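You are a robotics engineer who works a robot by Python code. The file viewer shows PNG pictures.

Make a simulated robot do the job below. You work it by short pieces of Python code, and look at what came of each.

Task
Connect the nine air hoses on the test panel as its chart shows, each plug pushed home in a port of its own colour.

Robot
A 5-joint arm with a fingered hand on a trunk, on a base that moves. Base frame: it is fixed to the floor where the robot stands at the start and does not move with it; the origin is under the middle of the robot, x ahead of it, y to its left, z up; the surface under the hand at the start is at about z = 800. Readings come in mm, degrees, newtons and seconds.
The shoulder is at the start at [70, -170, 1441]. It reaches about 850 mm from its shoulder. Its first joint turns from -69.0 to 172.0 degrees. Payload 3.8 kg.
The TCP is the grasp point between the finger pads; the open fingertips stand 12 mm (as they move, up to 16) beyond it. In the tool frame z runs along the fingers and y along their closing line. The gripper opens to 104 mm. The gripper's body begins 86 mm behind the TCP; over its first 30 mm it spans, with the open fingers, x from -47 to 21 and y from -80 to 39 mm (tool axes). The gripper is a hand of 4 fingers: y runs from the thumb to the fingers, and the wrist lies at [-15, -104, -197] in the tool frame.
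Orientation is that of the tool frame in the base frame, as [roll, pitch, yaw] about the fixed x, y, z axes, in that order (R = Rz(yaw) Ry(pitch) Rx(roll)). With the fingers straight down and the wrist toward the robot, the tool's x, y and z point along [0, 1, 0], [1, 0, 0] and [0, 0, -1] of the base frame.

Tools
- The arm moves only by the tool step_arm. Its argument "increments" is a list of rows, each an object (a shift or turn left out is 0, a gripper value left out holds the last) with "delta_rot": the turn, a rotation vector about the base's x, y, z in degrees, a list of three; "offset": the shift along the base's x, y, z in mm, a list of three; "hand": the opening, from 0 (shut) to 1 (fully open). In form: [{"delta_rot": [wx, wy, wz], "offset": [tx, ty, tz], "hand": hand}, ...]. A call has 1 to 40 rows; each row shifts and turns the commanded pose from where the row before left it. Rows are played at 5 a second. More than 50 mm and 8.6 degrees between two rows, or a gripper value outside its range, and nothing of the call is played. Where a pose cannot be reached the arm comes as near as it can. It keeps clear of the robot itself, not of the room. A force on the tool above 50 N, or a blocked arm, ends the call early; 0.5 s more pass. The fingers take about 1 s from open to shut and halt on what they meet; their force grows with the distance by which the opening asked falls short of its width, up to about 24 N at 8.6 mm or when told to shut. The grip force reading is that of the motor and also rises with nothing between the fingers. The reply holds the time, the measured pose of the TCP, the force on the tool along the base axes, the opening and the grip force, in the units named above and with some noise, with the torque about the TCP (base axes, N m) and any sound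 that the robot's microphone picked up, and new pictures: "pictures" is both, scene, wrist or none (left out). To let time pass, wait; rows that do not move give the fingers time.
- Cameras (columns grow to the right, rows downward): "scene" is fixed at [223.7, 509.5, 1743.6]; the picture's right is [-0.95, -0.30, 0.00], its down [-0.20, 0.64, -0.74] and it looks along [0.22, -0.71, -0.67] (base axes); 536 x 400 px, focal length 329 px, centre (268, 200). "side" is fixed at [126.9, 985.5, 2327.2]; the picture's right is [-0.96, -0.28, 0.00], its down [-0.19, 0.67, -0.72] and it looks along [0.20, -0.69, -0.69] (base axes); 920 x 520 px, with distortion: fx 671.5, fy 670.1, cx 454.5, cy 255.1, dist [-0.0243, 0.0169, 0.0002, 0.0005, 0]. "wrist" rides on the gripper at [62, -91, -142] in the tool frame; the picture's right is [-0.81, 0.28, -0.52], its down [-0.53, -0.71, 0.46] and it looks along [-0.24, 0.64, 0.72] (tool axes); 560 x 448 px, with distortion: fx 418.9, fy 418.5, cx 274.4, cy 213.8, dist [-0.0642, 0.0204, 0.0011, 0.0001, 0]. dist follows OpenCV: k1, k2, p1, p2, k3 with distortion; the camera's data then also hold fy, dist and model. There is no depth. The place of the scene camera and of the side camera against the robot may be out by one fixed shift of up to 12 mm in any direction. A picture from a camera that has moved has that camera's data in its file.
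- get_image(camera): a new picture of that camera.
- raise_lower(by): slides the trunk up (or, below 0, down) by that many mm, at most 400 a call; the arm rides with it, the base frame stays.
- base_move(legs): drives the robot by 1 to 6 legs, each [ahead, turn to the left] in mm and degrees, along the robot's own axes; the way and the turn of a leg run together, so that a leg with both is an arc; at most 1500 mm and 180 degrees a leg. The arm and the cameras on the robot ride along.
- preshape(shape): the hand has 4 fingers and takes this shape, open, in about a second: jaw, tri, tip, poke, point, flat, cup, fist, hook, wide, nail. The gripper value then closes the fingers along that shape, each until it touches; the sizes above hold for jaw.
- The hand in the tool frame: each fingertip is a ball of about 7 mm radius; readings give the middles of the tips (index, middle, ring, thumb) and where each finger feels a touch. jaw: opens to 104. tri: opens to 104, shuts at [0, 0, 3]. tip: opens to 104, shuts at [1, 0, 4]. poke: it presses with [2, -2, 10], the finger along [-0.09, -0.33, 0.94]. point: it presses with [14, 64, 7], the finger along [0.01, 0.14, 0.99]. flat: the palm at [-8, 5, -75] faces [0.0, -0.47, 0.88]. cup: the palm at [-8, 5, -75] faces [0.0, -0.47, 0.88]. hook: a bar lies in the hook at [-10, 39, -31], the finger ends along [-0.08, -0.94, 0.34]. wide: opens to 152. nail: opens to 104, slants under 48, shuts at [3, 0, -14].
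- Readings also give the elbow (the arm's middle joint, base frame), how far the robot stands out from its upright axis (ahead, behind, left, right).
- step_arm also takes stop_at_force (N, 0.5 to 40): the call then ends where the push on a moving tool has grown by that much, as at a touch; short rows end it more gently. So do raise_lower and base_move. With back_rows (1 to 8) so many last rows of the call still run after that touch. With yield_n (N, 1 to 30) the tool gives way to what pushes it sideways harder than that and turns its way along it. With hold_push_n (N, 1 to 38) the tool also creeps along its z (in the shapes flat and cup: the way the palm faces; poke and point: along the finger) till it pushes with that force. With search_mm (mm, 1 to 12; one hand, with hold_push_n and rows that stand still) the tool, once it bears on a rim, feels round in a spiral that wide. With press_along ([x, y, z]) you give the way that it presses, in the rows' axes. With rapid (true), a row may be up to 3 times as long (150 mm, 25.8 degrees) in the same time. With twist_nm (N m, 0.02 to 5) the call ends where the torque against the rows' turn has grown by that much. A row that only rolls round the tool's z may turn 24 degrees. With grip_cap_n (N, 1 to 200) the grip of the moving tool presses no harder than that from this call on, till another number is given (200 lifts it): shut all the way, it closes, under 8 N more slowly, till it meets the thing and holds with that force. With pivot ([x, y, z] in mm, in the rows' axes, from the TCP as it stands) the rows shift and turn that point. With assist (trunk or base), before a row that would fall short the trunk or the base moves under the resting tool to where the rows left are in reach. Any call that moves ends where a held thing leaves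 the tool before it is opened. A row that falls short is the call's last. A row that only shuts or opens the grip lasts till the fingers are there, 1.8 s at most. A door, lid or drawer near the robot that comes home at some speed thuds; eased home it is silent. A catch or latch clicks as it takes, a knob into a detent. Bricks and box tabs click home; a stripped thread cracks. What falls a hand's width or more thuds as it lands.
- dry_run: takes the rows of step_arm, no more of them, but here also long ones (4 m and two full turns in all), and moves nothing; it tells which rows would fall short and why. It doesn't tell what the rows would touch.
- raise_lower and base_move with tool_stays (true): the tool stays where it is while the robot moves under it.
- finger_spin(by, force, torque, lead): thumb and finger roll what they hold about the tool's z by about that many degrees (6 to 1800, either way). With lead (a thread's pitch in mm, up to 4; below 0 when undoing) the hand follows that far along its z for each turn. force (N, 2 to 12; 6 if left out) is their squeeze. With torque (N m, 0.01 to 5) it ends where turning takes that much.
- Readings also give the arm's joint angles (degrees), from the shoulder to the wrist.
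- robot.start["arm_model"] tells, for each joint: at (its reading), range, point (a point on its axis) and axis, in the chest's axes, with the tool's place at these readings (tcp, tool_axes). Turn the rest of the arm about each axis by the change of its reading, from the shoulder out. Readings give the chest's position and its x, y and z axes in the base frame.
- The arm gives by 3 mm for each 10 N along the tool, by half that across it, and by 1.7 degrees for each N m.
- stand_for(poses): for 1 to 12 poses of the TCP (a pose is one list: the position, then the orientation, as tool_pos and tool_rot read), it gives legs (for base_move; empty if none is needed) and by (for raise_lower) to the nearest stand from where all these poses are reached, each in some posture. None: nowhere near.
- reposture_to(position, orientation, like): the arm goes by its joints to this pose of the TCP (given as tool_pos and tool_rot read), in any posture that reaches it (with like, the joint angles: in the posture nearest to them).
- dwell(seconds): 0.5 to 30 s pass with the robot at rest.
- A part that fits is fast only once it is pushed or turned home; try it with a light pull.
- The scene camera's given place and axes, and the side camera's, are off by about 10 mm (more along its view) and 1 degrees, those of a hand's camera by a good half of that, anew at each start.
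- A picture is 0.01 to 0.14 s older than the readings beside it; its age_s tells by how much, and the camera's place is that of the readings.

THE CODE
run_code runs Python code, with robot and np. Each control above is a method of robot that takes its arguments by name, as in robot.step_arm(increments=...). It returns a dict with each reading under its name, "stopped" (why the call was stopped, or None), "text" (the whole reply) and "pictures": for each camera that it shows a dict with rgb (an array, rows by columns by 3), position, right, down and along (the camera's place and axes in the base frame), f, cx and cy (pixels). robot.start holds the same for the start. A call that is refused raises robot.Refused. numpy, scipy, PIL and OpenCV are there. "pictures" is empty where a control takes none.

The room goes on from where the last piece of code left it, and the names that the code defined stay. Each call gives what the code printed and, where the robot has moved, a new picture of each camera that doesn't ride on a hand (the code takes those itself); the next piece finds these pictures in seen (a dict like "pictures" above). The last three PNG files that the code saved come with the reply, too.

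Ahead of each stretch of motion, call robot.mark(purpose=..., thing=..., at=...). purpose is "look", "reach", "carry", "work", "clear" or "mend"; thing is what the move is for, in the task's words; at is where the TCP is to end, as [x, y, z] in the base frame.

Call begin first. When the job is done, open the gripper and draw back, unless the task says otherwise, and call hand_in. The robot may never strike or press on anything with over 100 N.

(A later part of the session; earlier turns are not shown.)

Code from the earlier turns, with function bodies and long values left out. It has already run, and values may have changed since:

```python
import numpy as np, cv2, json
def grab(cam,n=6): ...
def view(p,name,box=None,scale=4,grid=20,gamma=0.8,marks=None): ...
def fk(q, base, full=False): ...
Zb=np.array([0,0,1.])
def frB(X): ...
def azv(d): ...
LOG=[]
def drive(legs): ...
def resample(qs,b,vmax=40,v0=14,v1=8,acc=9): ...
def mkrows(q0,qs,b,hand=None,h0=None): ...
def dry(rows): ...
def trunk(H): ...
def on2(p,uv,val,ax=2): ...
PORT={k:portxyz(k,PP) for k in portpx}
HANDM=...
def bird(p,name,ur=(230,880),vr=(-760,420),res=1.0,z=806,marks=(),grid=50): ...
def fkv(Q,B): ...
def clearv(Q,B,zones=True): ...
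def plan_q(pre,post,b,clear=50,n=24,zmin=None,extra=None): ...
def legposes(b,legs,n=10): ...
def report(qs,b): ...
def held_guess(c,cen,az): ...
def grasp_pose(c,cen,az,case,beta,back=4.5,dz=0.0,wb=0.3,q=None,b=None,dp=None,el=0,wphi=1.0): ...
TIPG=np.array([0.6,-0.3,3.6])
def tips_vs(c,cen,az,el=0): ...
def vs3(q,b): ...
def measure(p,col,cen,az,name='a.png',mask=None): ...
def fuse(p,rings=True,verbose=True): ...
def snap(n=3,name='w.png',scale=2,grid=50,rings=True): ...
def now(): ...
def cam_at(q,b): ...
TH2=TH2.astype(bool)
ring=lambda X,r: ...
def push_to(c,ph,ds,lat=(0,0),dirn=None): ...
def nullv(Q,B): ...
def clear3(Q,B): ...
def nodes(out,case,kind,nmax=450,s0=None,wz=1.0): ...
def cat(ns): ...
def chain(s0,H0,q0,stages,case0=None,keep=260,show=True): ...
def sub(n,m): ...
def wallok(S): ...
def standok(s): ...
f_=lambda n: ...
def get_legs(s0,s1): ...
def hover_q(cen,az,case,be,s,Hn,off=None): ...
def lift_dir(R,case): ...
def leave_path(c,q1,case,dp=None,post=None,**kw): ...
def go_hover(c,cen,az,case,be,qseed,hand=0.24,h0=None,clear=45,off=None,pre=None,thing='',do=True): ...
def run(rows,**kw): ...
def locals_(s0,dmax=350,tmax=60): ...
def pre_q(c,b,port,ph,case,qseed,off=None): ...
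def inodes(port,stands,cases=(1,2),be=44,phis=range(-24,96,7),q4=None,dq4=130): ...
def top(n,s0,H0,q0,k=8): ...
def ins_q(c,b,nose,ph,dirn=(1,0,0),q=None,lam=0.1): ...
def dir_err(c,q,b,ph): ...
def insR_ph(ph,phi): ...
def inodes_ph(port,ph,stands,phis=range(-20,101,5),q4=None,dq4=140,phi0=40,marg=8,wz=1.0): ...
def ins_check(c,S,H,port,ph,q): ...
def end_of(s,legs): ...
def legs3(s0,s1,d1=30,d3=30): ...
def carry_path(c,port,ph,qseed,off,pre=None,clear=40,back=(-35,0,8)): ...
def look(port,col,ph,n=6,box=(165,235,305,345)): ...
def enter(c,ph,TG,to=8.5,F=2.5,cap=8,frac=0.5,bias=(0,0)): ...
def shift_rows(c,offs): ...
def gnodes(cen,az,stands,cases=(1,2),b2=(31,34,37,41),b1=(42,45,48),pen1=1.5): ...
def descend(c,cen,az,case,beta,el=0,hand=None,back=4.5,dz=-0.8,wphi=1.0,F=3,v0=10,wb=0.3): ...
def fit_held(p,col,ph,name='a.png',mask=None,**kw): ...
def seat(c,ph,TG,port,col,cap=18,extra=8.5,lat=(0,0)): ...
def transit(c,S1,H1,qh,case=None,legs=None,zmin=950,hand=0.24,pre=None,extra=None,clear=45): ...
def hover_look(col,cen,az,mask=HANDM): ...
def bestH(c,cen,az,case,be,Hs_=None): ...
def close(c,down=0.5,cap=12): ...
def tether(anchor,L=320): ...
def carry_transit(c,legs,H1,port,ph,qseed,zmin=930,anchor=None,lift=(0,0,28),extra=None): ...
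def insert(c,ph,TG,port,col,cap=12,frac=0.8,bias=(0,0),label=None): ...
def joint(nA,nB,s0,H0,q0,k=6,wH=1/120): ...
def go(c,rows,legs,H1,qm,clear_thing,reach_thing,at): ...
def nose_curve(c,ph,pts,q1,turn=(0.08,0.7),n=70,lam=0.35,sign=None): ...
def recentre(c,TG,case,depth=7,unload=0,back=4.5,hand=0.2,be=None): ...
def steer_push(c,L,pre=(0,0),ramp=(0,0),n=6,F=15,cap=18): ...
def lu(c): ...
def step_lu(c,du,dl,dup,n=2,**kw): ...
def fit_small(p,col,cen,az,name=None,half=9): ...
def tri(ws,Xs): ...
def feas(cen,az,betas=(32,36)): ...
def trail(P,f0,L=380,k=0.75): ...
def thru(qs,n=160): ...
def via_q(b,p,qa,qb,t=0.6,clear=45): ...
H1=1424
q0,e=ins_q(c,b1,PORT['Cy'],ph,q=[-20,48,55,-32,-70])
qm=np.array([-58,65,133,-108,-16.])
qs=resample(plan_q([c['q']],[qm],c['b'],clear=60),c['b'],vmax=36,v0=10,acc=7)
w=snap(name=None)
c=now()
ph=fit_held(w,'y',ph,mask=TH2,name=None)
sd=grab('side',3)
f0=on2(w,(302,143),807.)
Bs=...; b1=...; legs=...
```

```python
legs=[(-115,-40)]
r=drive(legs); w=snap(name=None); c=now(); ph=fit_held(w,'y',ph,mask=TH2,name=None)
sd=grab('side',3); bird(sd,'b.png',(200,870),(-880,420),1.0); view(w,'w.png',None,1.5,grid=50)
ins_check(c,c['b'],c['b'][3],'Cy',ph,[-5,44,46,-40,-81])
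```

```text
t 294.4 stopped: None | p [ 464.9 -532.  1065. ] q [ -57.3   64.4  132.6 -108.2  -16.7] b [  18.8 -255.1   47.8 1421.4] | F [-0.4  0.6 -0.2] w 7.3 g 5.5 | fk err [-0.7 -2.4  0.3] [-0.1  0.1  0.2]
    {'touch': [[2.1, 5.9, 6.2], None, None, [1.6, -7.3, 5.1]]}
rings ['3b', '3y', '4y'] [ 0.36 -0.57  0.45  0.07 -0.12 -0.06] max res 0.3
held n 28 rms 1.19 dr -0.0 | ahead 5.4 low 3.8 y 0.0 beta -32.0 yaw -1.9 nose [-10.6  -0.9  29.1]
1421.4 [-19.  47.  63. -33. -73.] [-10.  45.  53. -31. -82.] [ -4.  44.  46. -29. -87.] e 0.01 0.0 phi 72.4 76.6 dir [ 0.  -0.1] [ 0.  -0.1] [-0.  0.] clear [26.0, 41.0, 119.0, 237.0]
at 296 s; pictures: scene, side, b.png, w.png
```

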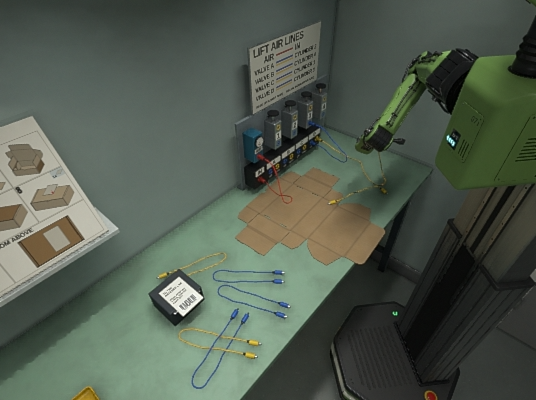

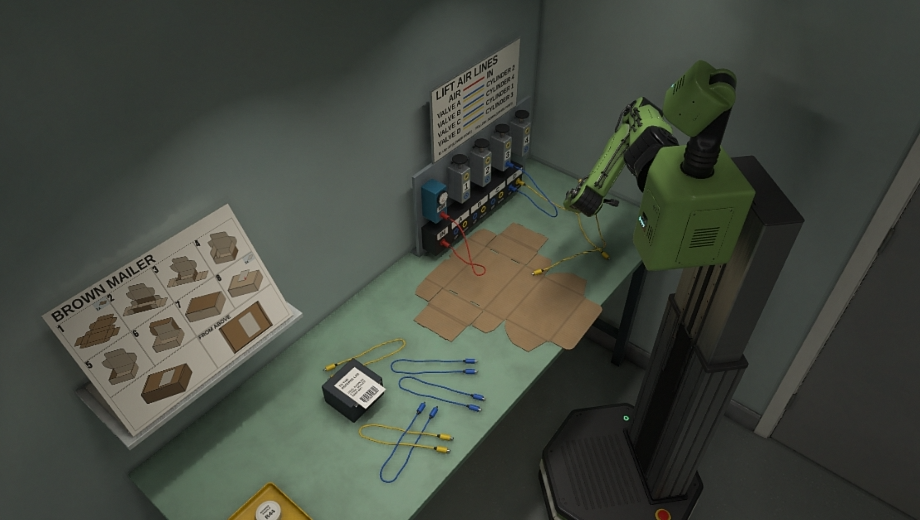

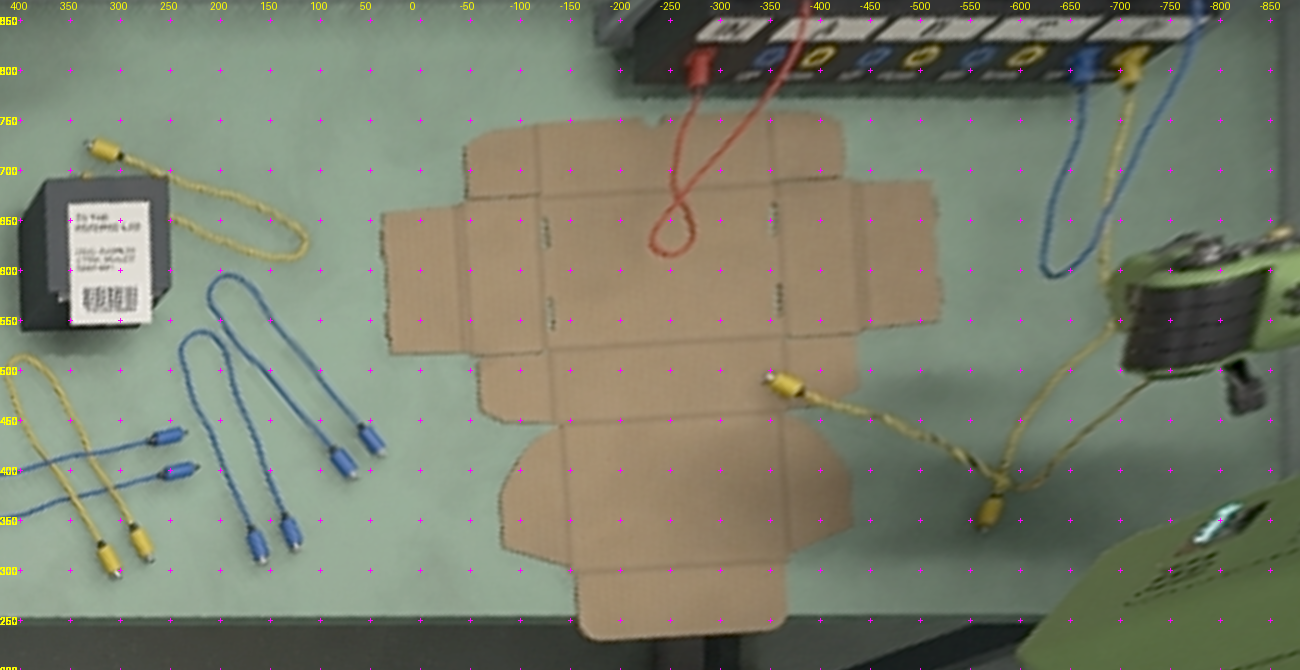

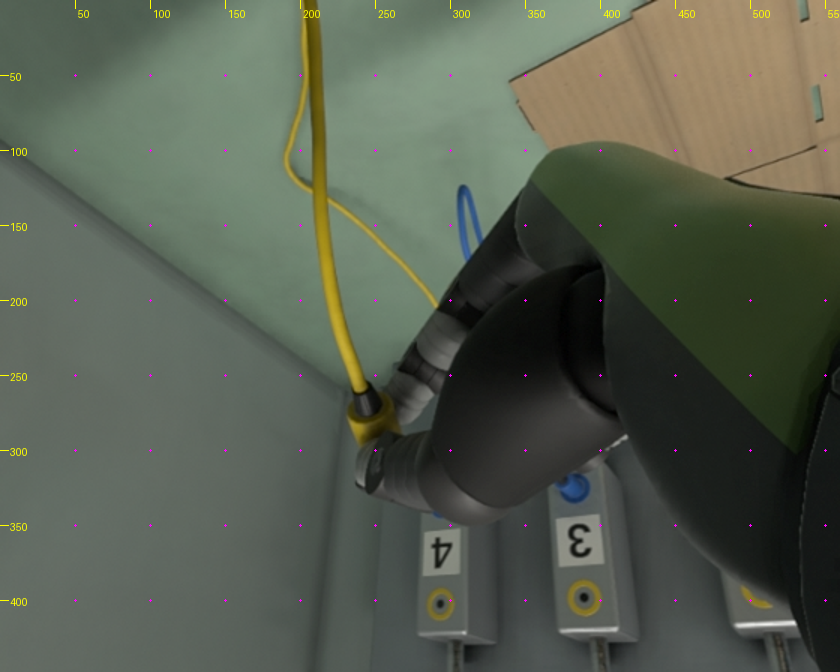

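```python
for i in range(3): ph=fit_held(w,'y',ph,mask=TH2,name='a.png')
print(LOG[-1]['fingertips'],LOG[-1]['touch'])
```

```text
held n 69 rms 0.65 dr -0.1 | ahead 2.7 low 4.2 y 0.0 beta -44.7 yaw -2.2 nose [-13.8  -1.   24.4]
held n 68 rms 0.62 dr -0.1 | ahead 2.7 low 4.1 y 0.0 beta -45.3 yaw -2.6 nose [-14.1  -1.1  24.1]
held n 68 rms 0.61 dr -0.1 | ahead 2.7 low 4.1 y 0.0 beta -45.3 yaw -2.6 nose [-14.1  -1.1  24.1]
[[1.4, 11.1, 4.1], [-7.3, -1.7, -58.7], [-25.0, -5.1, -65.3], [0.2, -12.1, 3.2]] [[2.1, 5.9, 6.2], None, None, [1.6, -7.3, 5.1]]
at 296 s; pictures: a.png
```

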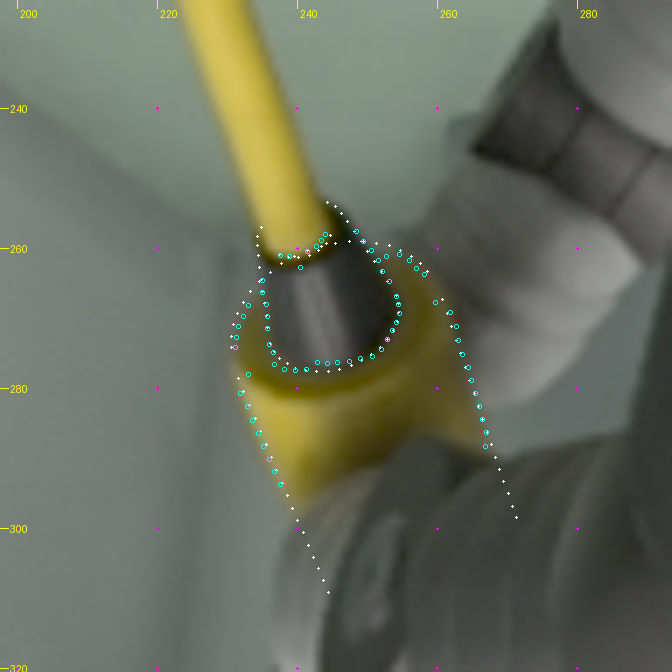

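```python
ins_check(c,c['b'],c['b'][3],'Cy',ph,[-5,44,46,-40,-81])
rows=carry_path(c,'Cy',ph,[-5,44,46,-40,-81],np.array([-7,0,0.]),back=(-40,6,14)); print(dry(rows))
```

```text
1421.4 [ -7.  43.  56. -48. -78.] [  2.  42.  45. -43. -84.] [  8.  42.  36. -39. -88.] e 0.0 0.0 phi 77.5 76.7 dir [-0.  0.] [ 0. -0.] [ 0. -0.] clear [15.0, 52.0, 128.0, 228.0]
pre [ -1.  43.  48. -45. -82.] phi 77.4 err 0.0 0.01 0.0 dir [-0.  0.] end [  8.  42.  36. -39. -88.] clear [15.0, 52.0, 128.0, 228.0]
rows 16 env [176 160 138 112  84  63  49  43  42  39  37  33  23  16  12  11] self 182.0
  path [[473, -530, 1059], [505, -529, 1036], [555, -521, 998], [610, -511, 958], [659, -511, 923], [699, -519, 895], [723, -527, 879], [734, -530, 873]] [ 736. -531.  872.]
  nose [[-63, 14, 37], [-44, 10, 24], [-30, 6, 14], [-19, 3, 7], [-13, 1, 3], [-9, 0, 1], [-7, 0, 0]]
every row is in reach
at 296 s; pictures: scene, side
```

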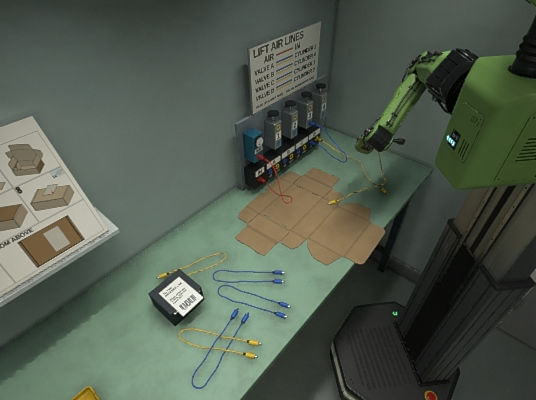

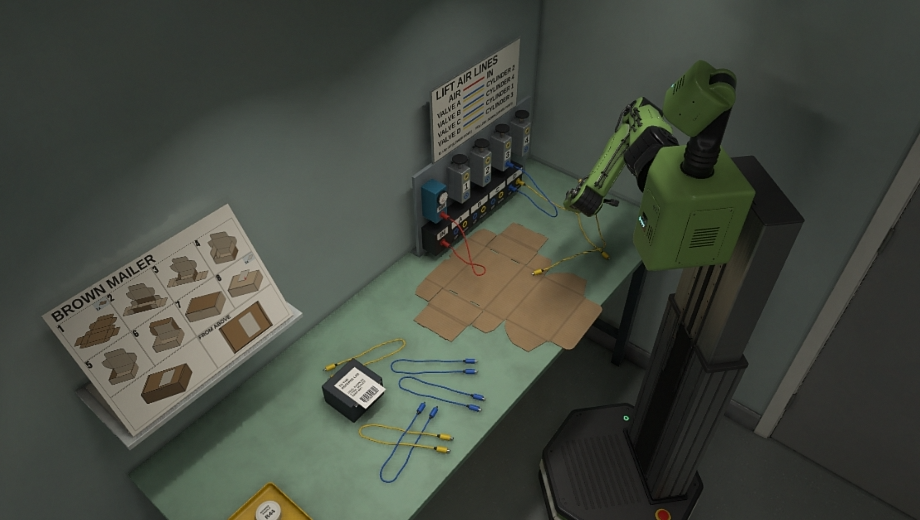

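```python
r=run(rows,grip_cap_n=8)
c,w,ph,TG=look('Cy','y',ph,n=2); print(LOG[-1]['touch'],LOG[-1]['gripper_width'])
ph2=fit_held(w,'y',ph,mask=TH2,name='b.png')
```

```text
t 297.7 stopped: stopped in row 9: the held thing left the tool; the commanded pose is now the measured one | p [ 605.4 -514.3  959.4] q [-30.   51.3  97.7 -79.8 -47.3] b [  16.6 -259.5   47.8 1422.1] | F [-0.7  0.3 -0.2] w 0.0 g 6.1 | fk err [-1.3  1.8 -0.5] [-0.1 -0.1 -0. ]
    {"joints allow a turn about the tool's z of": [0.0, 0.0], 'heard': 'thud', 'stopped in row 9': 'the held thing left the tool; the commanded pose is now the measured one'}
rings ['Dy', '2b', '3b'] [ 0.81 -0.4  -0.04  0.15 -0.07  0.03] max res 0.6
held n 8 rms 0.92 dr 0.0 | ahead 2.1 low 5.4 y 0.0 beta -46.9 yaw -1.8 nose [-13.3  -0.7  24.2]
TG [-0.1 -0.   0. ] nose-port [-137.3   11.2   89.8] dir [-10.3   7.2] rear [-171.7   17.5   85.4]
Traceback (most recent call last):
  File "code216", line 2, in <module>
    c,w,ph,TG=look('Cy','y',ph,n=2); print(LOG[-1]['touch'],LOG[-1]['gripper_width'])
                                           ~~~~~~~^^^^^^^^^
KeyError: 'touch'
at 298 s; pictures: scene, side, a.png
```

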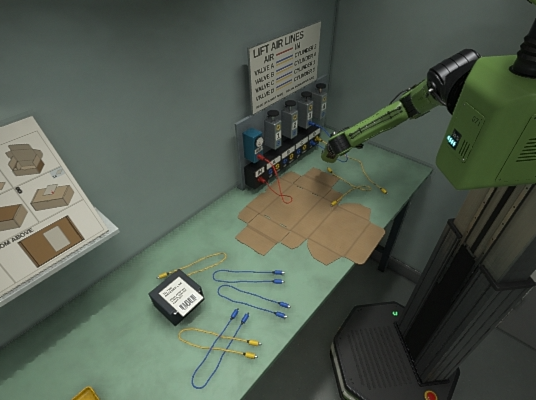

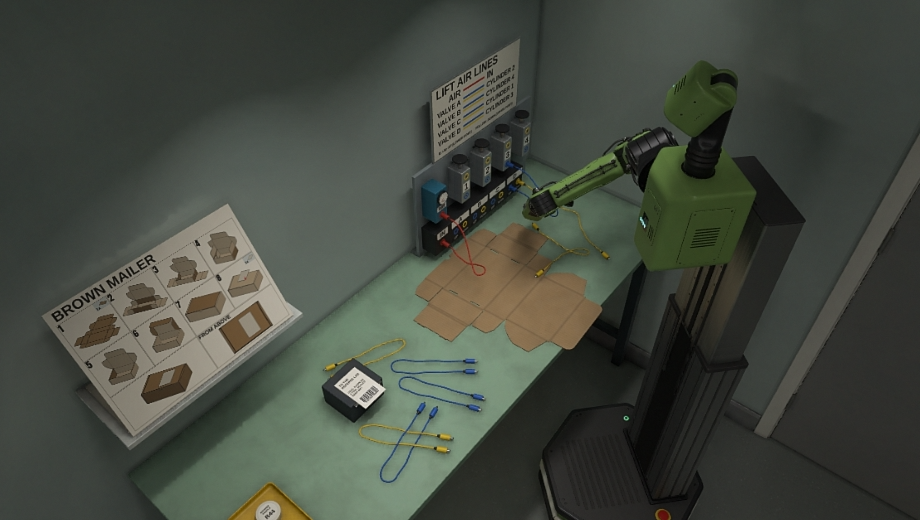

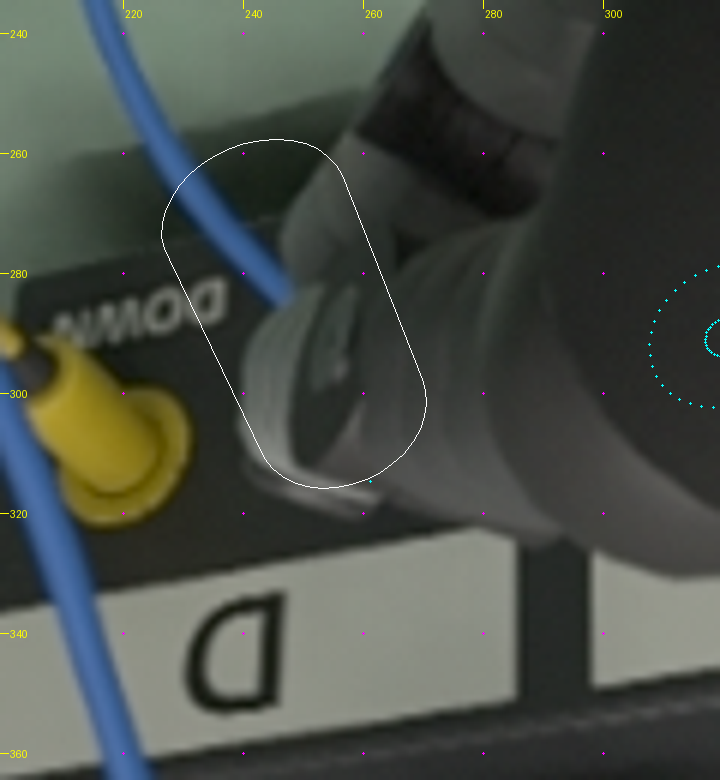

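```python
sd=grab('side',3); bird(sd,'b.png',(250,870),(-800,-150),0.6); view(w,'w.png',None,1.5,grid=50)
for i,l in enumerate(LOG):
    if l.get('grasp_force',0)>1 and l.get('touch') and l['touch'][0] and l['touch'][3]:
        t=np.array([l['touch'][0],l['touch'][3]]); f=np.array([l['fingertips'][0],l['fingertips'][3]])
        print(i,l['time_s'],'w',l['gripper_width'],'g',l['grasp_force'],'touch',t.mean(0)[[0,2]].round(1),'gap',round(t[0,1]-t[1,1],1),'tips',f.mean(0)[[0,2]].round(1),round(f[0,1]-f[1,1],1),'F',l.get('mean force',l['ft_force']))
```

```text
6 13.8 w 6.9 g 23.7 touch [2.2 4.4] gap 14.9 tips [1.2 3.1] 22.3 F [0.74, 0.28, 3.06]
7 15.0 w 6.7 g 11.0 touch [1.4 4.3] gap 13.4 tips [1.  4.2] 22.0 F [-0.3, -0.1, -0.6]
8 17.8 w 7.3 g 10.5 touch [2.4 4.4] gap 13.6 tips [1.4 2.9] 21.8 F [-0.6, -0.2, 0.3]
9 19.8 w 6.8 g 11.2 touch [1.4 4.6] gap 13.5 tips [0.9 2.8] 22.9 F [-0.2, 0.2, -0.4]
10 23.6 w 5.1 g 24.1 touch [2.4 4. ] gap 12.5 tips [1.5 3.3] 18.3 F [-3.9, 1.8, 1.3]
11 26.1 w 5.4 g 24.5 touch [3.4 4.4] gap 11.8 tips [1.6 3.2] 19.0 F [-5.9, 2.1, 7.5]
13 32.2 w 7.7 g 18.3 touch [0.4 3.6] gap 14.6 tips [0.3 3.5] 22.3 F [0.58, -0.37, 0.48]
14 34.4 w 9.0 g 17.8 touch [0.9 2.8] gap 13.5 tips [1.1 3.2] 22.9 F [-10.4, 4.7, 2.1]
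15 35.7 w 7.7 g 18.1 touch [-0.1  2.7] gap 14.1 tips [-0.4  3.2] 24.5 F [2.65, -2.33, 2.46]
20 55.4 w 10.3 g 16.5 touch [0.1 3.8] gap 13.8 tips [0.8 3.2] 21.9 F [0.27, -0.08, 3.95]
21 58.9 w 9.3 g 7.3 touch [-0.3  4.6] gap 12.0 tips [0.6 3.4] 23.5 F [-0.1, -0.5, 0.0]
22 62.0 w 11.6 g 7.0 touch [0.2 4.8] gap 12.6 tips [0.4 2.6] 22.1 F [-1.2, 0.2, -0.8]
35 100.1 w 7.7 g 16.0 touch [2.  5.2] gap 15.8 tips [0.8 3.7] 23.8 F [0.72, 0.19, 2.44]
36 105.5 w 9.0 g 7.9 touch [1.  4.2] gap 13.0 tips [0.8 2.9] 23.9 F [0.2, 0.5, 0.2]
37 107.6 w 9.0 g 6.9 touch [1.6 3.6] gap 13.3 tips [0.4 2.8] 24.0 F [0.3, -0.1, -0.1]
38 110.1 w 9.0 g 10.0 touch [0.8 3.3] gap 12.1 tips [-0.1  2.8] 24.1 F [-0.9, 0.1, -1.2]
39 112.4 w 7.7 g 18.1 touch [2.7 3.2] gap 13.6 tips [2.7 3.4] 21.1 F [-10.7, 5.3, -2.3]
40 113.8 w 6.6 g 18.1 touch [1.9 3.1] gap 13.3 tips [1.2 2.8] 21.4 F [3.07, -2.58, -0.7]
46 133.8 w 7.8 g 15.9 touch [1.  5.2] gap 14.2 tips [1.5 3.6] 22.8 F [0.09, 0.24, 3.57]
47 136.0 w 7.0 g 6.8 touch [-0.2  4.8] gap 13.8 tips [1.4 3.3] 22.3 F [-0.1, 0.5, 0.6]
48 139.6 w 7.0 g 7.5 touch [0.4 5.2] gap 13.4 tips [1.4 3.3] 22.3 F [-0.1, -0.2, 0.5]
49 142.6 w 7.1 g 7.0 touch [1.  4.8] gap 13.0 tips [1.6 3.6] 22.0 F [-0.7, 0.0, -0.4]
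50 144.6 w 7.8 g 4.4 touch [-0.1  5. ] gap 12.5 tips [1.5 3.6] 22.8 F [-0.6, 0.4, 0.4]
51 146.6 w 5.8 g 7.0 touch [-0.2  5.2] gap 12.4 tips [1.3 3.5] 22.7 F [-1.7, 2.1, -0.4]
60 169.2 w 11.4 g 9.4 touch [0.3 4.2] gap 15.4 tips [0.8 3.3] 23.0 F [0.41, 0.03, 1.9]
61 173.8 w 11.3 g 5.5 touch [0.8 3. ] gap 13.8 tips [1.1 3. ] 24.3 F [-0.3, -0.5, -0.9]
62 176.1 w 10.7 g 8.9 touch [1.  3.6] gap 14.3 tips [0.8 2.9] 21.8 F [-0.7, 0.1, -0.8]
63 178.2 w 10.3 g 18.2 touch [1.6 3.1] gap 13.8 tips [1.  2.1] 22.3 F [-9.9, 4.5, -0.4]
64 179.7 w 9.7 g 8.4 touch [0.8 3. ] gap 13.9 tips [0.2 3.6] 23.1 F [0.92, -1.13, -0.56]
65 180.7 w 9.7 g 18.2 touch [0.8 3.6] gap 14.1 tips [0.1 3. ] 21.2 F [3.71, -2.21, -0.54]
72 201.0 w 10.4 g 12.2 touch [1.  4.5] gap 14.8 tips [0.6 3.4] 23.7 F [0.42, -0.83, 2.12]
73 206.5 w 8.8 g 5.0 touch [1.4 3.7] gap 15.0 tips [1.8 3.5] 25.3 F [0.5, -0.2, 1.0]
74 208.2 w 10.2 g 5.1 touch [0.6 3.4] gap 13.9 tips [1.  3.2] 25.0 F [-0.4, -1.1, -0.3]
75 211.2 w 10.2 g 5.5 touch [0.2 3.2] gap 14.5 tips [0.8 3.4] 24.6 F [-0.4, -0.3, 0.3]
76 213.5 w 8.4 g 9.7 touch [0.3 4. ] gap 14.6 tips [0.4 2.8] 24.8 F [-1.0, 0.2, -0.6]
77 215.6 w 9.1 g 17.4 touch [1.6 2.8] gap 14.6 tips [1.3 3. ] 22.6 F [-11.6, 5.9, -1.5]
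78 217.2 w 7.6 g 18.1 touch [-0.6  2.4] gap 13.7 tips [-0.3  2.8] 22.6 F [5.11, -2.5, -1.57]
84 235.7 w 8.6 g 9.0 touch [-0.2  4.8] gap 15.6 tips [1.8 3.5] 23.5 F [-0.08, -0.86, 5.08]
85 240.1 w 7.7 g 3.7 touch [0.  4.6] gap 13.4 tips [1.5 3.2] 24.0 F [0.5, 0.3, 0.4]
86 242.3 w 9.3 g 7.7 touch [-0.7  4.5] gap 14.9 tips [1.2 3.2] 22.7 F [-0.4, -0.2, 0.2]
87 244.1 w 6.3 g 16.2 touch [-0.6  5.1] gap 11.3 tips [-0.1  3.4] 18.7 F [-14.2, 4.9, 3.5]
89 247.2 w 10.4 g 18.2 touch [0.4 4.1] gap 12.3 tips [1. 3.] 21.1 F [-0.42, -0.28, 0.49]
90 249.3 w 9.0 g 17.9 touch [-0.2  3.3] gap 12.0 tips [0.2 3.7] 21.7 F [-7.1, 2.4, 4.0]
91 250.3 w 9.0 g 17.7 touch [0.6 4.6] gap 12.6 tips [2.3 2.8] 18.1 F [-6.68, 1.38, 0.01]
93 253.5 w 9.6 g 14.2 touch [1.  2.7] gap 14.1 tips [0.7 3.5] 22.9 F [-0.21, 0.17, 0.45]
94 255.7 w 9.7 g 18.3 touch [0.  1.8] gap 13.2 tips [-0.2  2.8] 22.1 F [-7.6, 3.1, 2.0]
95 256.6 w 9.7 g 17.8 touch [0.6 3. ] gap 12.8 tips [-0.1  2.8] 22.0 F [-7.53, 3.06, -0.94]
96 257.8 w 9.3 g 20.4 touch [0.8 2.6] gap 12.8 tips [-0.1  2.8] 22.0 F [-10.32, 4.35, -1.6]
97 259.0 w 8.7 g 20.2 touch [2.4 2.6] gap 14.5 tips [1.8 3. ] 21.7 F [3.12, -0.42, 0.75]
103 278.2 w 9.1 g 5.5 touch [0.  4.6] gap 15.3 tips [0.  3.5] 22.8 F [0.34, -0.38, 2.3]
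104 281.3 w 7.9 g 5.9 touch [-0.2  3.6] gap 12.8 tips [0.4 3.4] 24.0 F [-0.5, -0.3, -0.2]
105 287.5 w 7.1 g 5.4 touch [0.1 3.8] gap 13.7 tips [0.4 3.7] 24.5 F [1.2, 0.3, 0.1]
106 294.4 w 7.3 g 5.5 touch [1.8 5.6] gap 13.2 tips [0.8 3.6] 23.2 F [-0.1, 0.7, -0.2]
at 298 s; pictures: b.png, w.png
```

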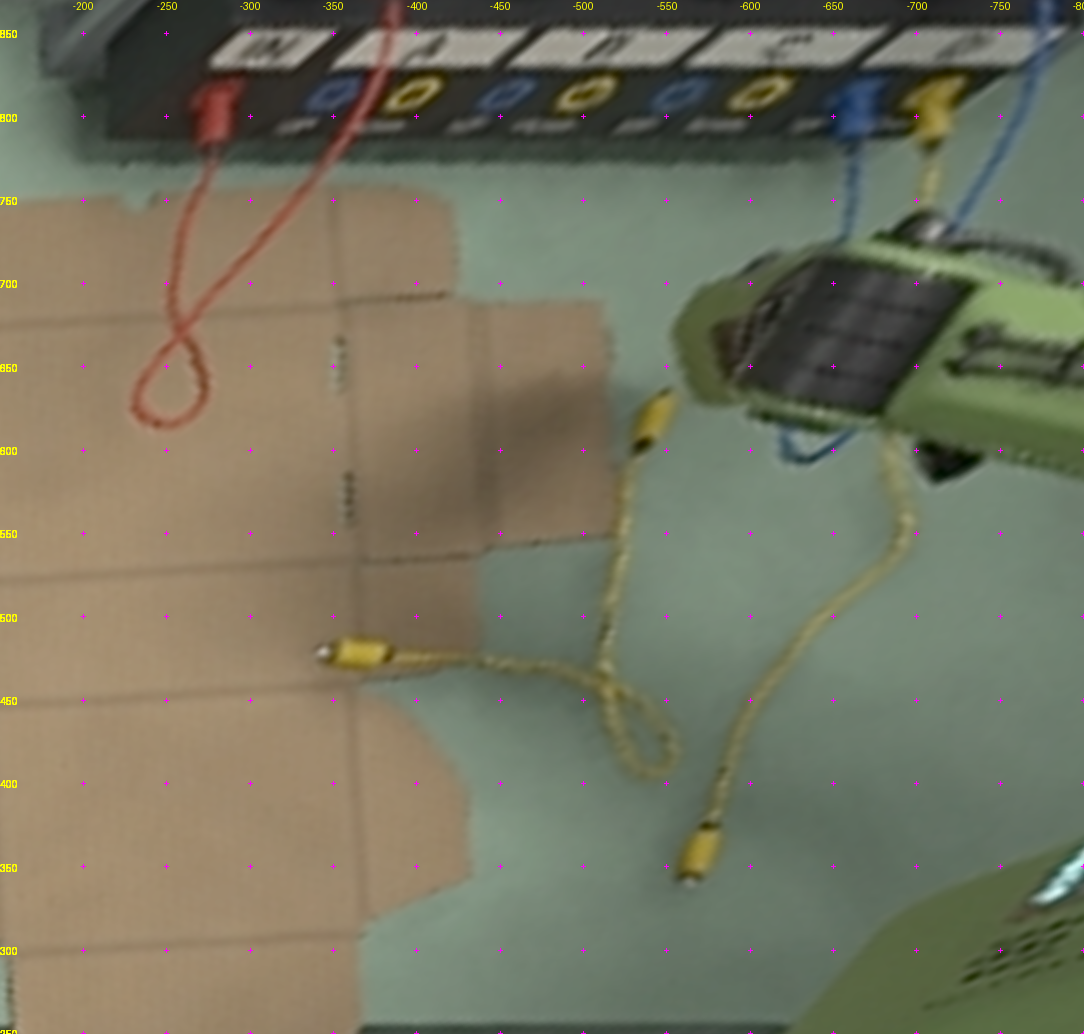

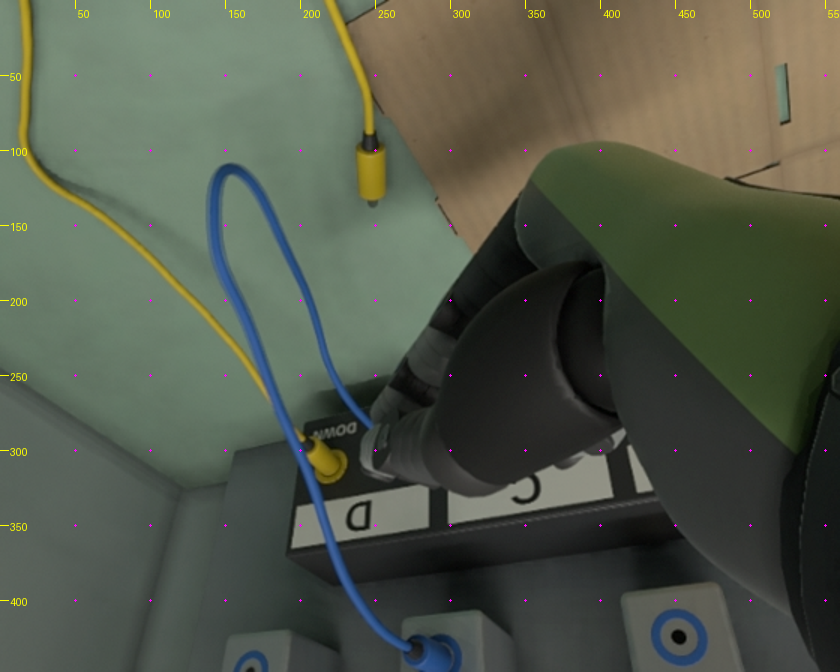

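```python
cen,az=measure(w,'y',[618,-542,807.],-28,mask=HANDM); cen,az=measure(w,'y',cen,az,mask=HANDM); print(cen,az)
for be in (29,31): print(bestH(c,cen,az,2,be))
for H in (1380,1400,1422,1440,1460):
    q,i=grasp_pose(c,cen,az,2,30,b=np.r_[c['b'][:3],H],q=[-20,50,70,-50,0]); print(H,q.round(),i,[float(x[0].round()) for x in clear3(q,np.r_[c['b'][:3],H])])
nG=gnodes(cen,az,locals_(c['b'],250,40),cases=(2,),b2=(29,31)); js=top(nG,c['b'],c['b'][3],c['q'],k=8)
```

```text
bench fit [ 617.2 -540.   -24.5   -0.2] n 94 rms 0.22 {'front': 0.16, 'tside': 0.14, 'junc': -0.1, 'tbase': -0.25, 'side': -0.13, 'rear': 0.2}
bench fit [ 617.2 -540.   -24.5   -0.2] n 94 rms 0.22 {'front': 0.16, 'tside': 0.14, 'junc': -0.1, 'tbase': -0.25, 'side': -0.13, 'rear': 0.2}
[ 617.239 -540.011  807.   ] -24.516986751706796
(np.float64(15.211372423757313), np.float64(1440.1), {'e': 0.01, 'beta': 52.2, 'phi': 0.4, 'yaw': -2.8}, array([-24.,  42.,  37.,  31.,   0.]))
(np.float64(13.82010969060987), np.float64(1440.1), {'e': 0.01, 'beta': 52.4, 'phi': 0.3, 'yaw': -2.5}, array([-24.,  43.,  38.,  30.,   1.]))
1380 [-41.  56.  58.  23.  23.] {'e': 0.02, 'beta': 63.1, 'phi': -0.4, 'yaw': -2.9} [22.0, 25.0, 138.0, 281.0]
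1400 [-36.  51.  54.  23.  15.] {'e': 0.01, 'beta': 59.3, 'phi': -0.2, 'yaw': -2.7} [21.0, 27.0, 147.0, 264.0]
1422 [-30.  46.  47.  26.   7.] {'e': 0.01, 'beta': 55.5, 'phi': 0.0, 'yaw': -2.6} [20.0, 28.0, 156.0, 246.0]
1440 [-24.  42.  38.  31.   1.] {'e': 0.01, 'beta': 52.3, 'phi': 0.4, 'yaw': -2.6} [19.0, 29.0, 161.0, 230.0]
1460 [ 29.  34.   3. 114. -56.] {'e': 493.81, 'beta': 20.2, 'phi': 18.5, 'yaw': -55.1} [55.0, 48.0, 105.0, 218.0]
4 2.64 case 2 [ -23. -290.   28.] 1404.0 [ -5.  31.  52.  17. -38.] x 29 cs 0.51 cl 14.0 39.0 null [ 0.1  -0.03 -0.05  0.21  0.55  0.81] legs [-42. -17.  -8.  -3.]
2 2.64 case 2 [ -42. -305.   28.] 1364.0 [ -7.  34.  63.   7. -35.] x 29 cs 0.46 cl 14.0 39.0 null [ 0.09 -0.01 -0.03  0.16  0.65  0.74] legs [-62. -17. -13.  -3.]
9 2.7 case 2 [  -3. -275.   28.] 1404.0 [-10.  33.  56.  16. -34.] x 31 cs 0.61 cl 15.0 39.0 null [ 0.1  -0.02 -0.06  0.2   0.6   0.78] legs [-21. -17.  -4.  -3.]
1 2.73 case 2 [ -97. -356.   33.] 1372.0 [  2.  32.  52.   9. -37.] x 29 cs 0.44 cl 14.0 39.0 null [ 0.09 -0.02 -0.03  0.18  0.62  0.76] legs [-83.  -8. -67.  -7.]
6 2.74 case 2 [ -78. -340.   33.] 1372.0 [ -3.  34.  57.   7. -32.] x 31 cs 0.53 cl 15.0 39.0 null [ 0.09 -0.02 -0.03  0.16  0.68  0.72] legs [-69.  -8. -56.  -7.]
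5 2.75 case 2 [  17. -259.   23.] 1364.0 [-14.  35.  70.  10. -35.] x 29 cs 0.52 cl 14.0 39.0 null [ 0.1  -0.01 -0.05  0.16  0.63  0.76] legs [ -0. -25.  -0.   0.]
7 2.76 case 2 [  37. -245.   23.] 1396.0 [-14.  33.  61.  18. -37.] x 29 cs 0.54 cl 14.0 39.0 null [ 0.1  -0.02 -0.07  0.2   0.56  0.81] legs [ 17. -17.   8.  -8.]
3 2.79 case 2 [ -62. -320.   28.] 1292.0 [-11.  40.  80.  -7. -28.] x 29 cs 0.48 cl 14.0 39.0 null [ 0.1   0.01 -0.02  0.06  0.79  0.61] legs [-50. -10. -50. -10.]
at 298 s; pictures: a.png
```

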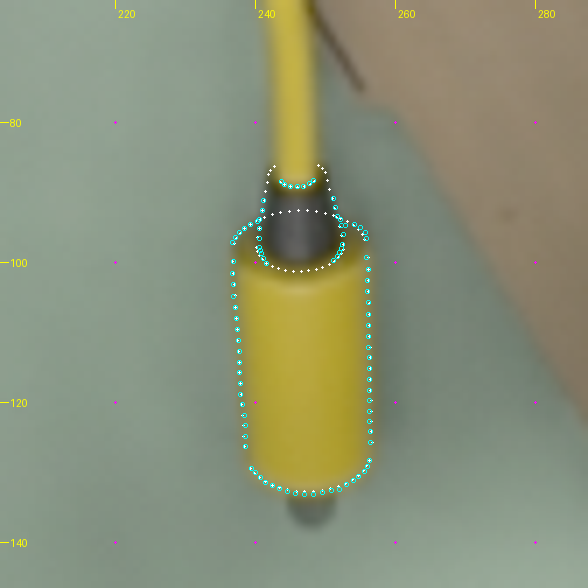

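```python
L_=locals_(c['b'],250,40)
nI=inodes('Cy',L_,cases=(2,),be=32,phis=range(50,96,5),q4=-40,dq4=110)
jj=joint(nG,nI,c['b'],c['b'][3],c['q'],k=8)
print([on2(w,p,802.).round(1) for p in ((259,77),(290,133),(303,155))])
```

```text
3.91 [  37. -245.   23.] legs [ 17. -17.   8.  -8.] | G 1396.0 [-14.  33.  61.  18. -37.] 29 0.5 [ 0.1  -0.02 -0.07  0.2   0.56  0.81] | I 1396.0 [  12.   29.   60.  -37. -114.] 70 0.8 hz 32.0
4.03 [  17. -259.   23.] legs [ -0. -25.  -0.   0.] | G 1364.0 [-14.  35.  70.  10. -35.] 29 0.5 [ 0.1  -0.01 -0.05  0.16  0.63  0.76] | I 1372.0 [  15.   28.   61.  -41. -116.] 70 0.8 hz 31.0
4.07 [  -3. -275.   28.] legs [-21. -17.  -4.  -3.] | G 1404.0 [-10.  33.  56.  16. -34.] 31 0.6 [ 0.1  -0.02 -0.06  0.2   0.6   0.78] | I 1380.0 [  16.   31.   56.  -38. -111.] 70 0.8 hz 31.0
4.11 [  57. -231.   23.] legs [ 17.  -8.  33. -17.] | G 1404.0 [-16.  34.  61.  19. -34.] 31 0.7 [ 0.1  -0.02 -0.07  0.21  0.56  0.8 ] | I 1412.0 [   8.   29.   60.  -34. -112.] 70 0.8 hz 32.0
4.13 [ -23. -290.   28.] legs [-42. -17.  -8.  -3.] | G 1404.0 [ -5.  31.  52.  17. -38.] 29 0.5 [ 0.1  -0.03 -0.05  0.21  0.55  0.81] | I 1364.0 [  20.   30.   54.  -40. -114.] 70 0.8 hz 32.0
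4.15 [ -42. -305.   28.] legs [-62. -17. -13.  -3.] | G 1364.0 [ -7.  34.  63.   7. -35.] 29 0.5 [ 0.09 -0.01 -0.03  0.16  0.65  0.74] | I 1332.0 [  23.   30.   56.  -45. -115.] 70 0.8 hz 31.0
4.21 [ -62. -320.   28.] legs [-50. -10. -50. -10.] | G 1292.0 [-11.  40.  80.  -7. -28.] 29 0.5 [ 0.1   0.01 -0.02  0.06  0.79  0.61] | I 1300.0 [  28.   29.   56.  -49. -118.] 70 0.9 hz 32.0
4.38 [  77. -216.   23.] legs [ 37. -12.  38. -13.] | G 1420.0 [-17.  33.  56.  25. -35.] 31 1.0 [ 0.1  -0.02 -0.09  0.24  0.51  0.83] | I 1420.0 [   4.   31.   63.  -33. -110.] 70 0.8 hz 31.0
[array([ 596.9, -521.1,  802. ]), array([ 649.8, -519.8,  802. ]), array([ 674.6, -518.6,  802. ])]
at 298 s; pictures: none, as the robot has not moved
```

```python
legs=[(25,-25)]; off=azv(az)*-20+[0,0,36]; Bs=legposes(c['b'],legs); print(clearv(np.tile(c['q'],(len(Bs),1)),Bs)[0].round(), Bs[-1].round())
assert clearv(np.tile(c['q'],(len(Bs),1)),Bs)[0].min()>10
H1,qg,qh=hover_q(cen,az,2,30,Bs[-1],1396,off=off); print(H1,qg.round(),qh.round())
robot.mark(purpose='mend',thing='dropped yellow plug for valve C DOWN',at=list(frB(cen)))
drive(legs); w=snap(name=None); c=now(); o=bestH(c,cen,az,2,30); print(o)
```

```text
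[ 46.  36.  42.  54.  63.  73.  78.  91. 105. 121.] [  37. -245.   23. 1422.]
1384.0 [-15.  34.  65.  15. -35.] [-24.  40.  80.   7. -28.]
t 300.0 stopped: None | p [ 462.4 -725.2  960.6] q [-30.   51.3  97.7 -79.9 -47.3] b [  37.5 -242.8   22.7 1422.6] | F [0.3 0.7 0.1] w 0.0 g 7.7 | fk err [-0.4  0.3  0. ] [ 0.  0. -0.]
(np.float64(0.7999999999999996), np.float64(1380.6), {'e': 0.0, 'beta': 30.2, 'phi': -0.0, 'yaw': -0.0}, array([-15.,  34.,  65.,  15., -34.]))
at 300 s; pictures: scene, side
```

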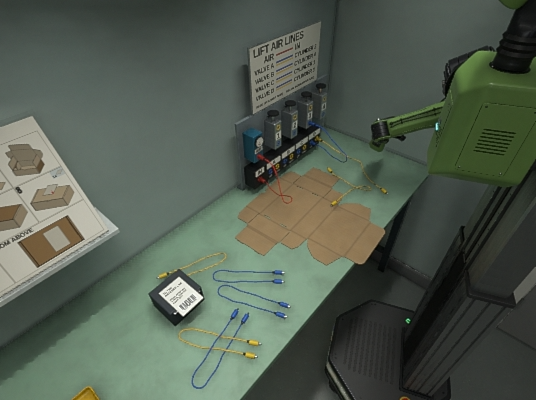

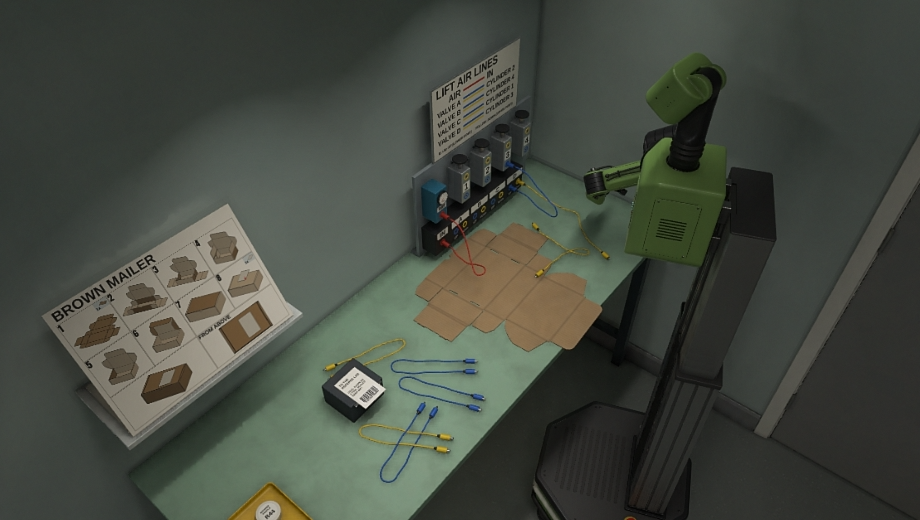

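```python
trunk(1382); w=snap(name=None); c=now()
rows,info=go_hover(c,cen,az,2,30,qg,hand=0.19,h0=0.1,off=off)
r=run(rows); c,w,cen2,az2=hover_look('y',cen,az); print(cen2,az2)
```

```text
t 301.1 stopped: None | p [ 463.5 -725.4  919.5] q [-30.1  51.4  97.8 -80.  -47.2] b [  36.8 -243.    22.8 1381.3] | F [ 1.2  0.4 -0.8] w 0.0 g 7.9 | fk err [ 1.2  0.3 -0.4] [ 0.   0.  -0.1]
{'e': 0.0, 'beta': 30.3, 'phi': -0.0, 'yaw': -0.0} qg [-16.  35.  65.  15. -34.] qh [-24.  41.  80.   6. -27.]
rows 16 env [78 75 71 68 64 61 57 53 47 45 44 42 39 36 31 27] self 223.0
  path [[467, -721, 916], [485, -697, 901], [503, -653, 886], [517, -608, 876], [533, -569, 869], [555, -542, 865], [578, -530, 860], [591, -529, 852]] [ 592. -528.  847.]
t 304.7 stopped: None | p [ 593.  -528.4  846.1] q [-24.4  41.1  80.5   6.5 -26.7] b [  37.1 -243.1   22.8 1381.3] | F [-0.4 -0.1  0.1] w 21.7 g 0.0 | fk err [ 0.9 -1.  -1.7] [0. 0. 0.]
    {"joints allow a turn about the tool's z of": [0.0, 0.0]}
rings ['IN', 'AIR', 'Db', '3b'] [ 1.91  0.35  0.18  0.24 -0.03  0.16] max res 0.5
bench fit [ 618.7 -538.9  -24.7   -0.1] n 105 rms 0.49 {'front': 0.29, 'tside': 0.14, 'junc': 0.07, 'tbase': -0.57, 'side': -0.15, 'rear': -0.13}
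[ 618.667 -538.903  807.   ] -24.711697611071735
at 305 s; pictures: scene, side, a.png, w.png
```

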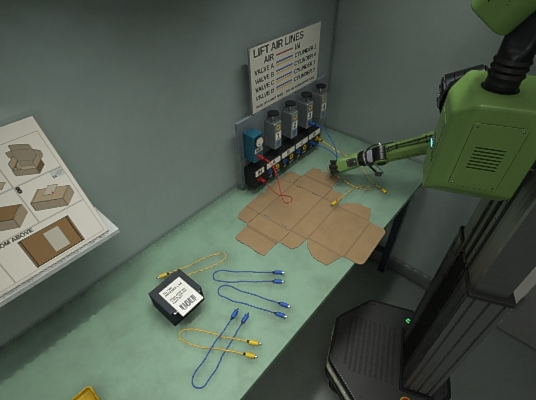

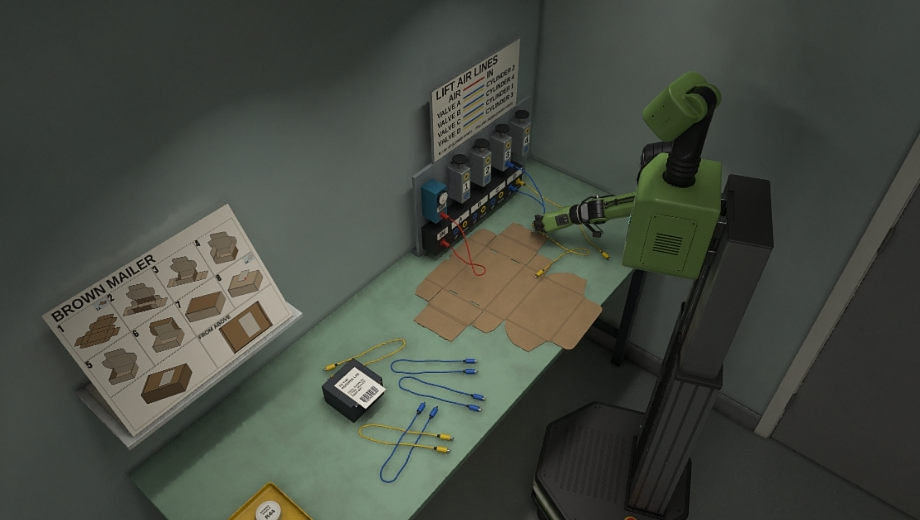

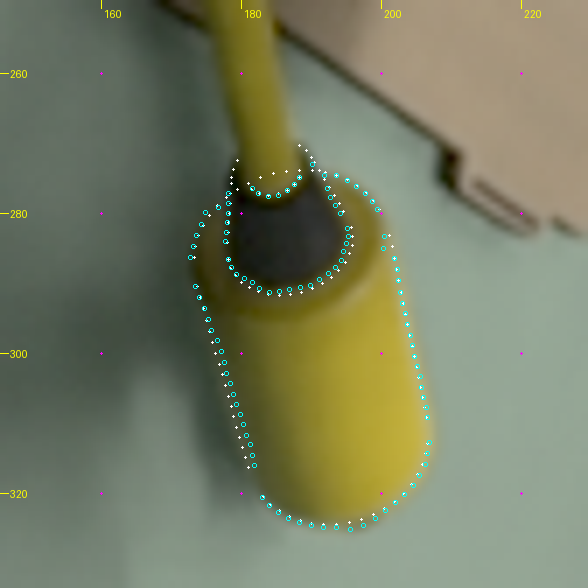

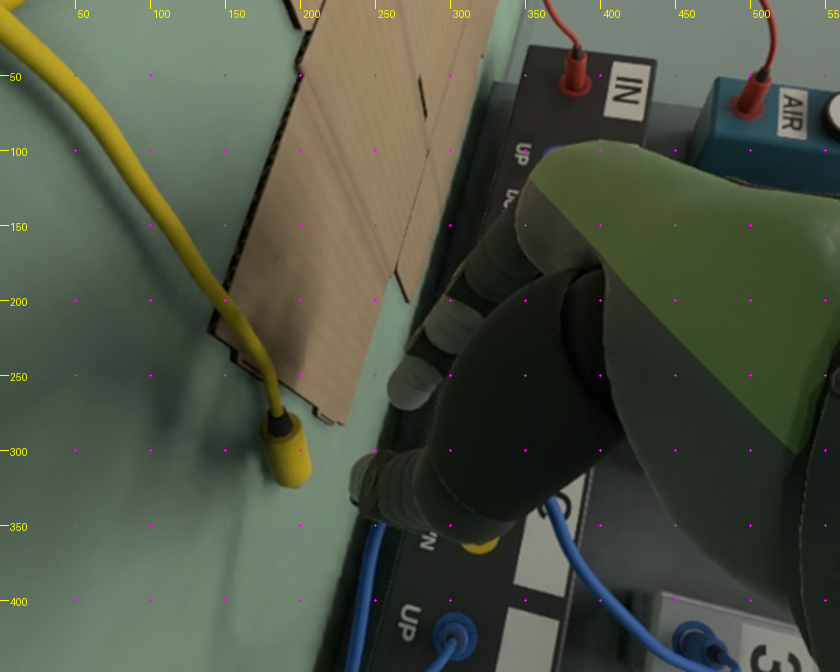

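```python
cen,az=cen2,az2
E=[on2(w,p,800.3) for p in ((168,251),(190,262),(207,272),(211,278),(221,283))]; d=azv(az); l=np.cross(Zb,d)
print([((e-cen)@d).round(1) for e in E],[((e-cen)@l).round(1) for e in E])
print(LOG[-1]['fingertips'],TIPG, LOG[-2]['fingertips'])
for i in (58,59,70,71,101,102): print(i,LOG[i]['gripper_width'],LOG[i]['fingertips'][0],LOG[i]['fingertips'][3],LOG[i].get('touch'))
```

```text
[np.float64(-34.3), np.float64(-8.3), np.float64(18.7), np.float64(28.9), np.float64(49.4)] [np.float64(1.1), np.float64(16.7), np.float64(32.0), np.float64(35.5), np.float64(47.5)]
[[0.0, 15.5, 3.8], [-9.3, -3.6, -47.7], [-24.9, -6.9, -55.8], [-0.3, -17.8, 1.8]] [ 0.6 -0.3  3.6] [[1.3, 4.2, 3.9], [-9.5, -2.0, -59.1], [-24.8, -4.2, -64.7], [-1.1, -5.0, 3.9]]
58 101.9 [0.0, 59.9, 2.1] [0.2, -58.7, 2.1] None
59 23.9 [0.8, 18.5, 4.4] [-0.5, -21.2, 3.5] None
70 26.5 [-0.6, 19.3, 4.2] [0.3, -20.0, 3.4] None
71 26.5 [-0.6, 19.3, 4.2] [0.3, -20.0, 3.4] None
101 21.1 [0.7, 17.8, 3.8] [-0.2, -19.9, 3.5] None
102 20.5 [0.7, 17.8, 3.8] [-1.1, -18.3, 3.0] [[2.8, 20.8, 13.2], None, None, [3.2, -22.3, 11.9]]
at 305 s; pictures: none, as the robot has not moved
```

```python
c,w=descend(c,cen,az,2,30,hand=None,back=3.5,dz=-1.5,F=4); tips_vs(c,cen,az)
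c,w=close(c,down=1.0,cap=14); tips_vs(c,cen,az)
ph=held_guess(c,cen,az); ph=fit_held(w,'y',ph,mask=TH2,name='a.png')
```

```text
{'e': 0.0, 'beta': 30.4, 'phi': -0.0, 'yaw': -0.1} [9.0, 39.0, 109.0, 195.0]
t 307.4 stopped: stopped in row 7: the force on the tool changed by as much as was asked; the commanded pose now lies on the row's line, as far along as the tool got | p [ 611.4 -537.2  809.9] q [-15.5  34.5  65.7  13.6 -34.1] b [  36.4 -243.    22.8 1381.3] | F [-0.  -1.   2.9] w 19.4 g 0.2 | fk err [ 1.1 -0.1 -0.3] [ 0.   0.  -0.1]
    {'touch': [[5.1, 19.6, 4.6], None, None, None], "joints allow a turn about the tool's z of": [0.0, 0.0], 'stopped in row 7': "the force on the tool changed by as much as was asked; the commanded pose now lies on the row's line, as far along as the tool got"}
rings ['IN', 'AIR', 'Ab', 'Cy', 'Db', '3b'] [ 2.15 -0.17  0.1   0.3  -0.06  0.28] max res 0.7
tips against plug: along -3.5 side 0.2 up 0.6
t 308.9 stopped: None | p [ 611.9 -537.1  810.9] q [-15.3  34.4  65.2  14.2 -34.3] b [  36.4 -242.7   22.8 1381.3] | F [-0.   1.3  4.4] w 1.2 g 13.8 | fk err [ 1.2 -0.4  1. ] [ 0.   0.  -0.1]
    {'mean force': [0.32, 0.53, 3.93], 'touch': [[1.3, 7.4, 6.0], None, None, [-0.2, -8.0, 4.1]], "joints allow a turn about the tool's z of": [0.0, 0.0]}
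   tips [1.2, 10.2, 4.6] [0.0, -12.8, 4.7]
rings ['IN', 'AIR', 'Ab', 'Cy', 'Db', '3b'] [ 2.39 -0.36 -0.3   0.24 -0.01  0.25] max res 0.7
tips against plug: along -3.0 side 0.2 up 0.2
held n 66 rms 0.66 dr -0.2 | ahead 4.5 low -0.5 y -0.3 beta -30.4 yaw -1.4 nose [-13.2  -0.9  26.5]
at 309 s; pictures: scene, side, a.png
```

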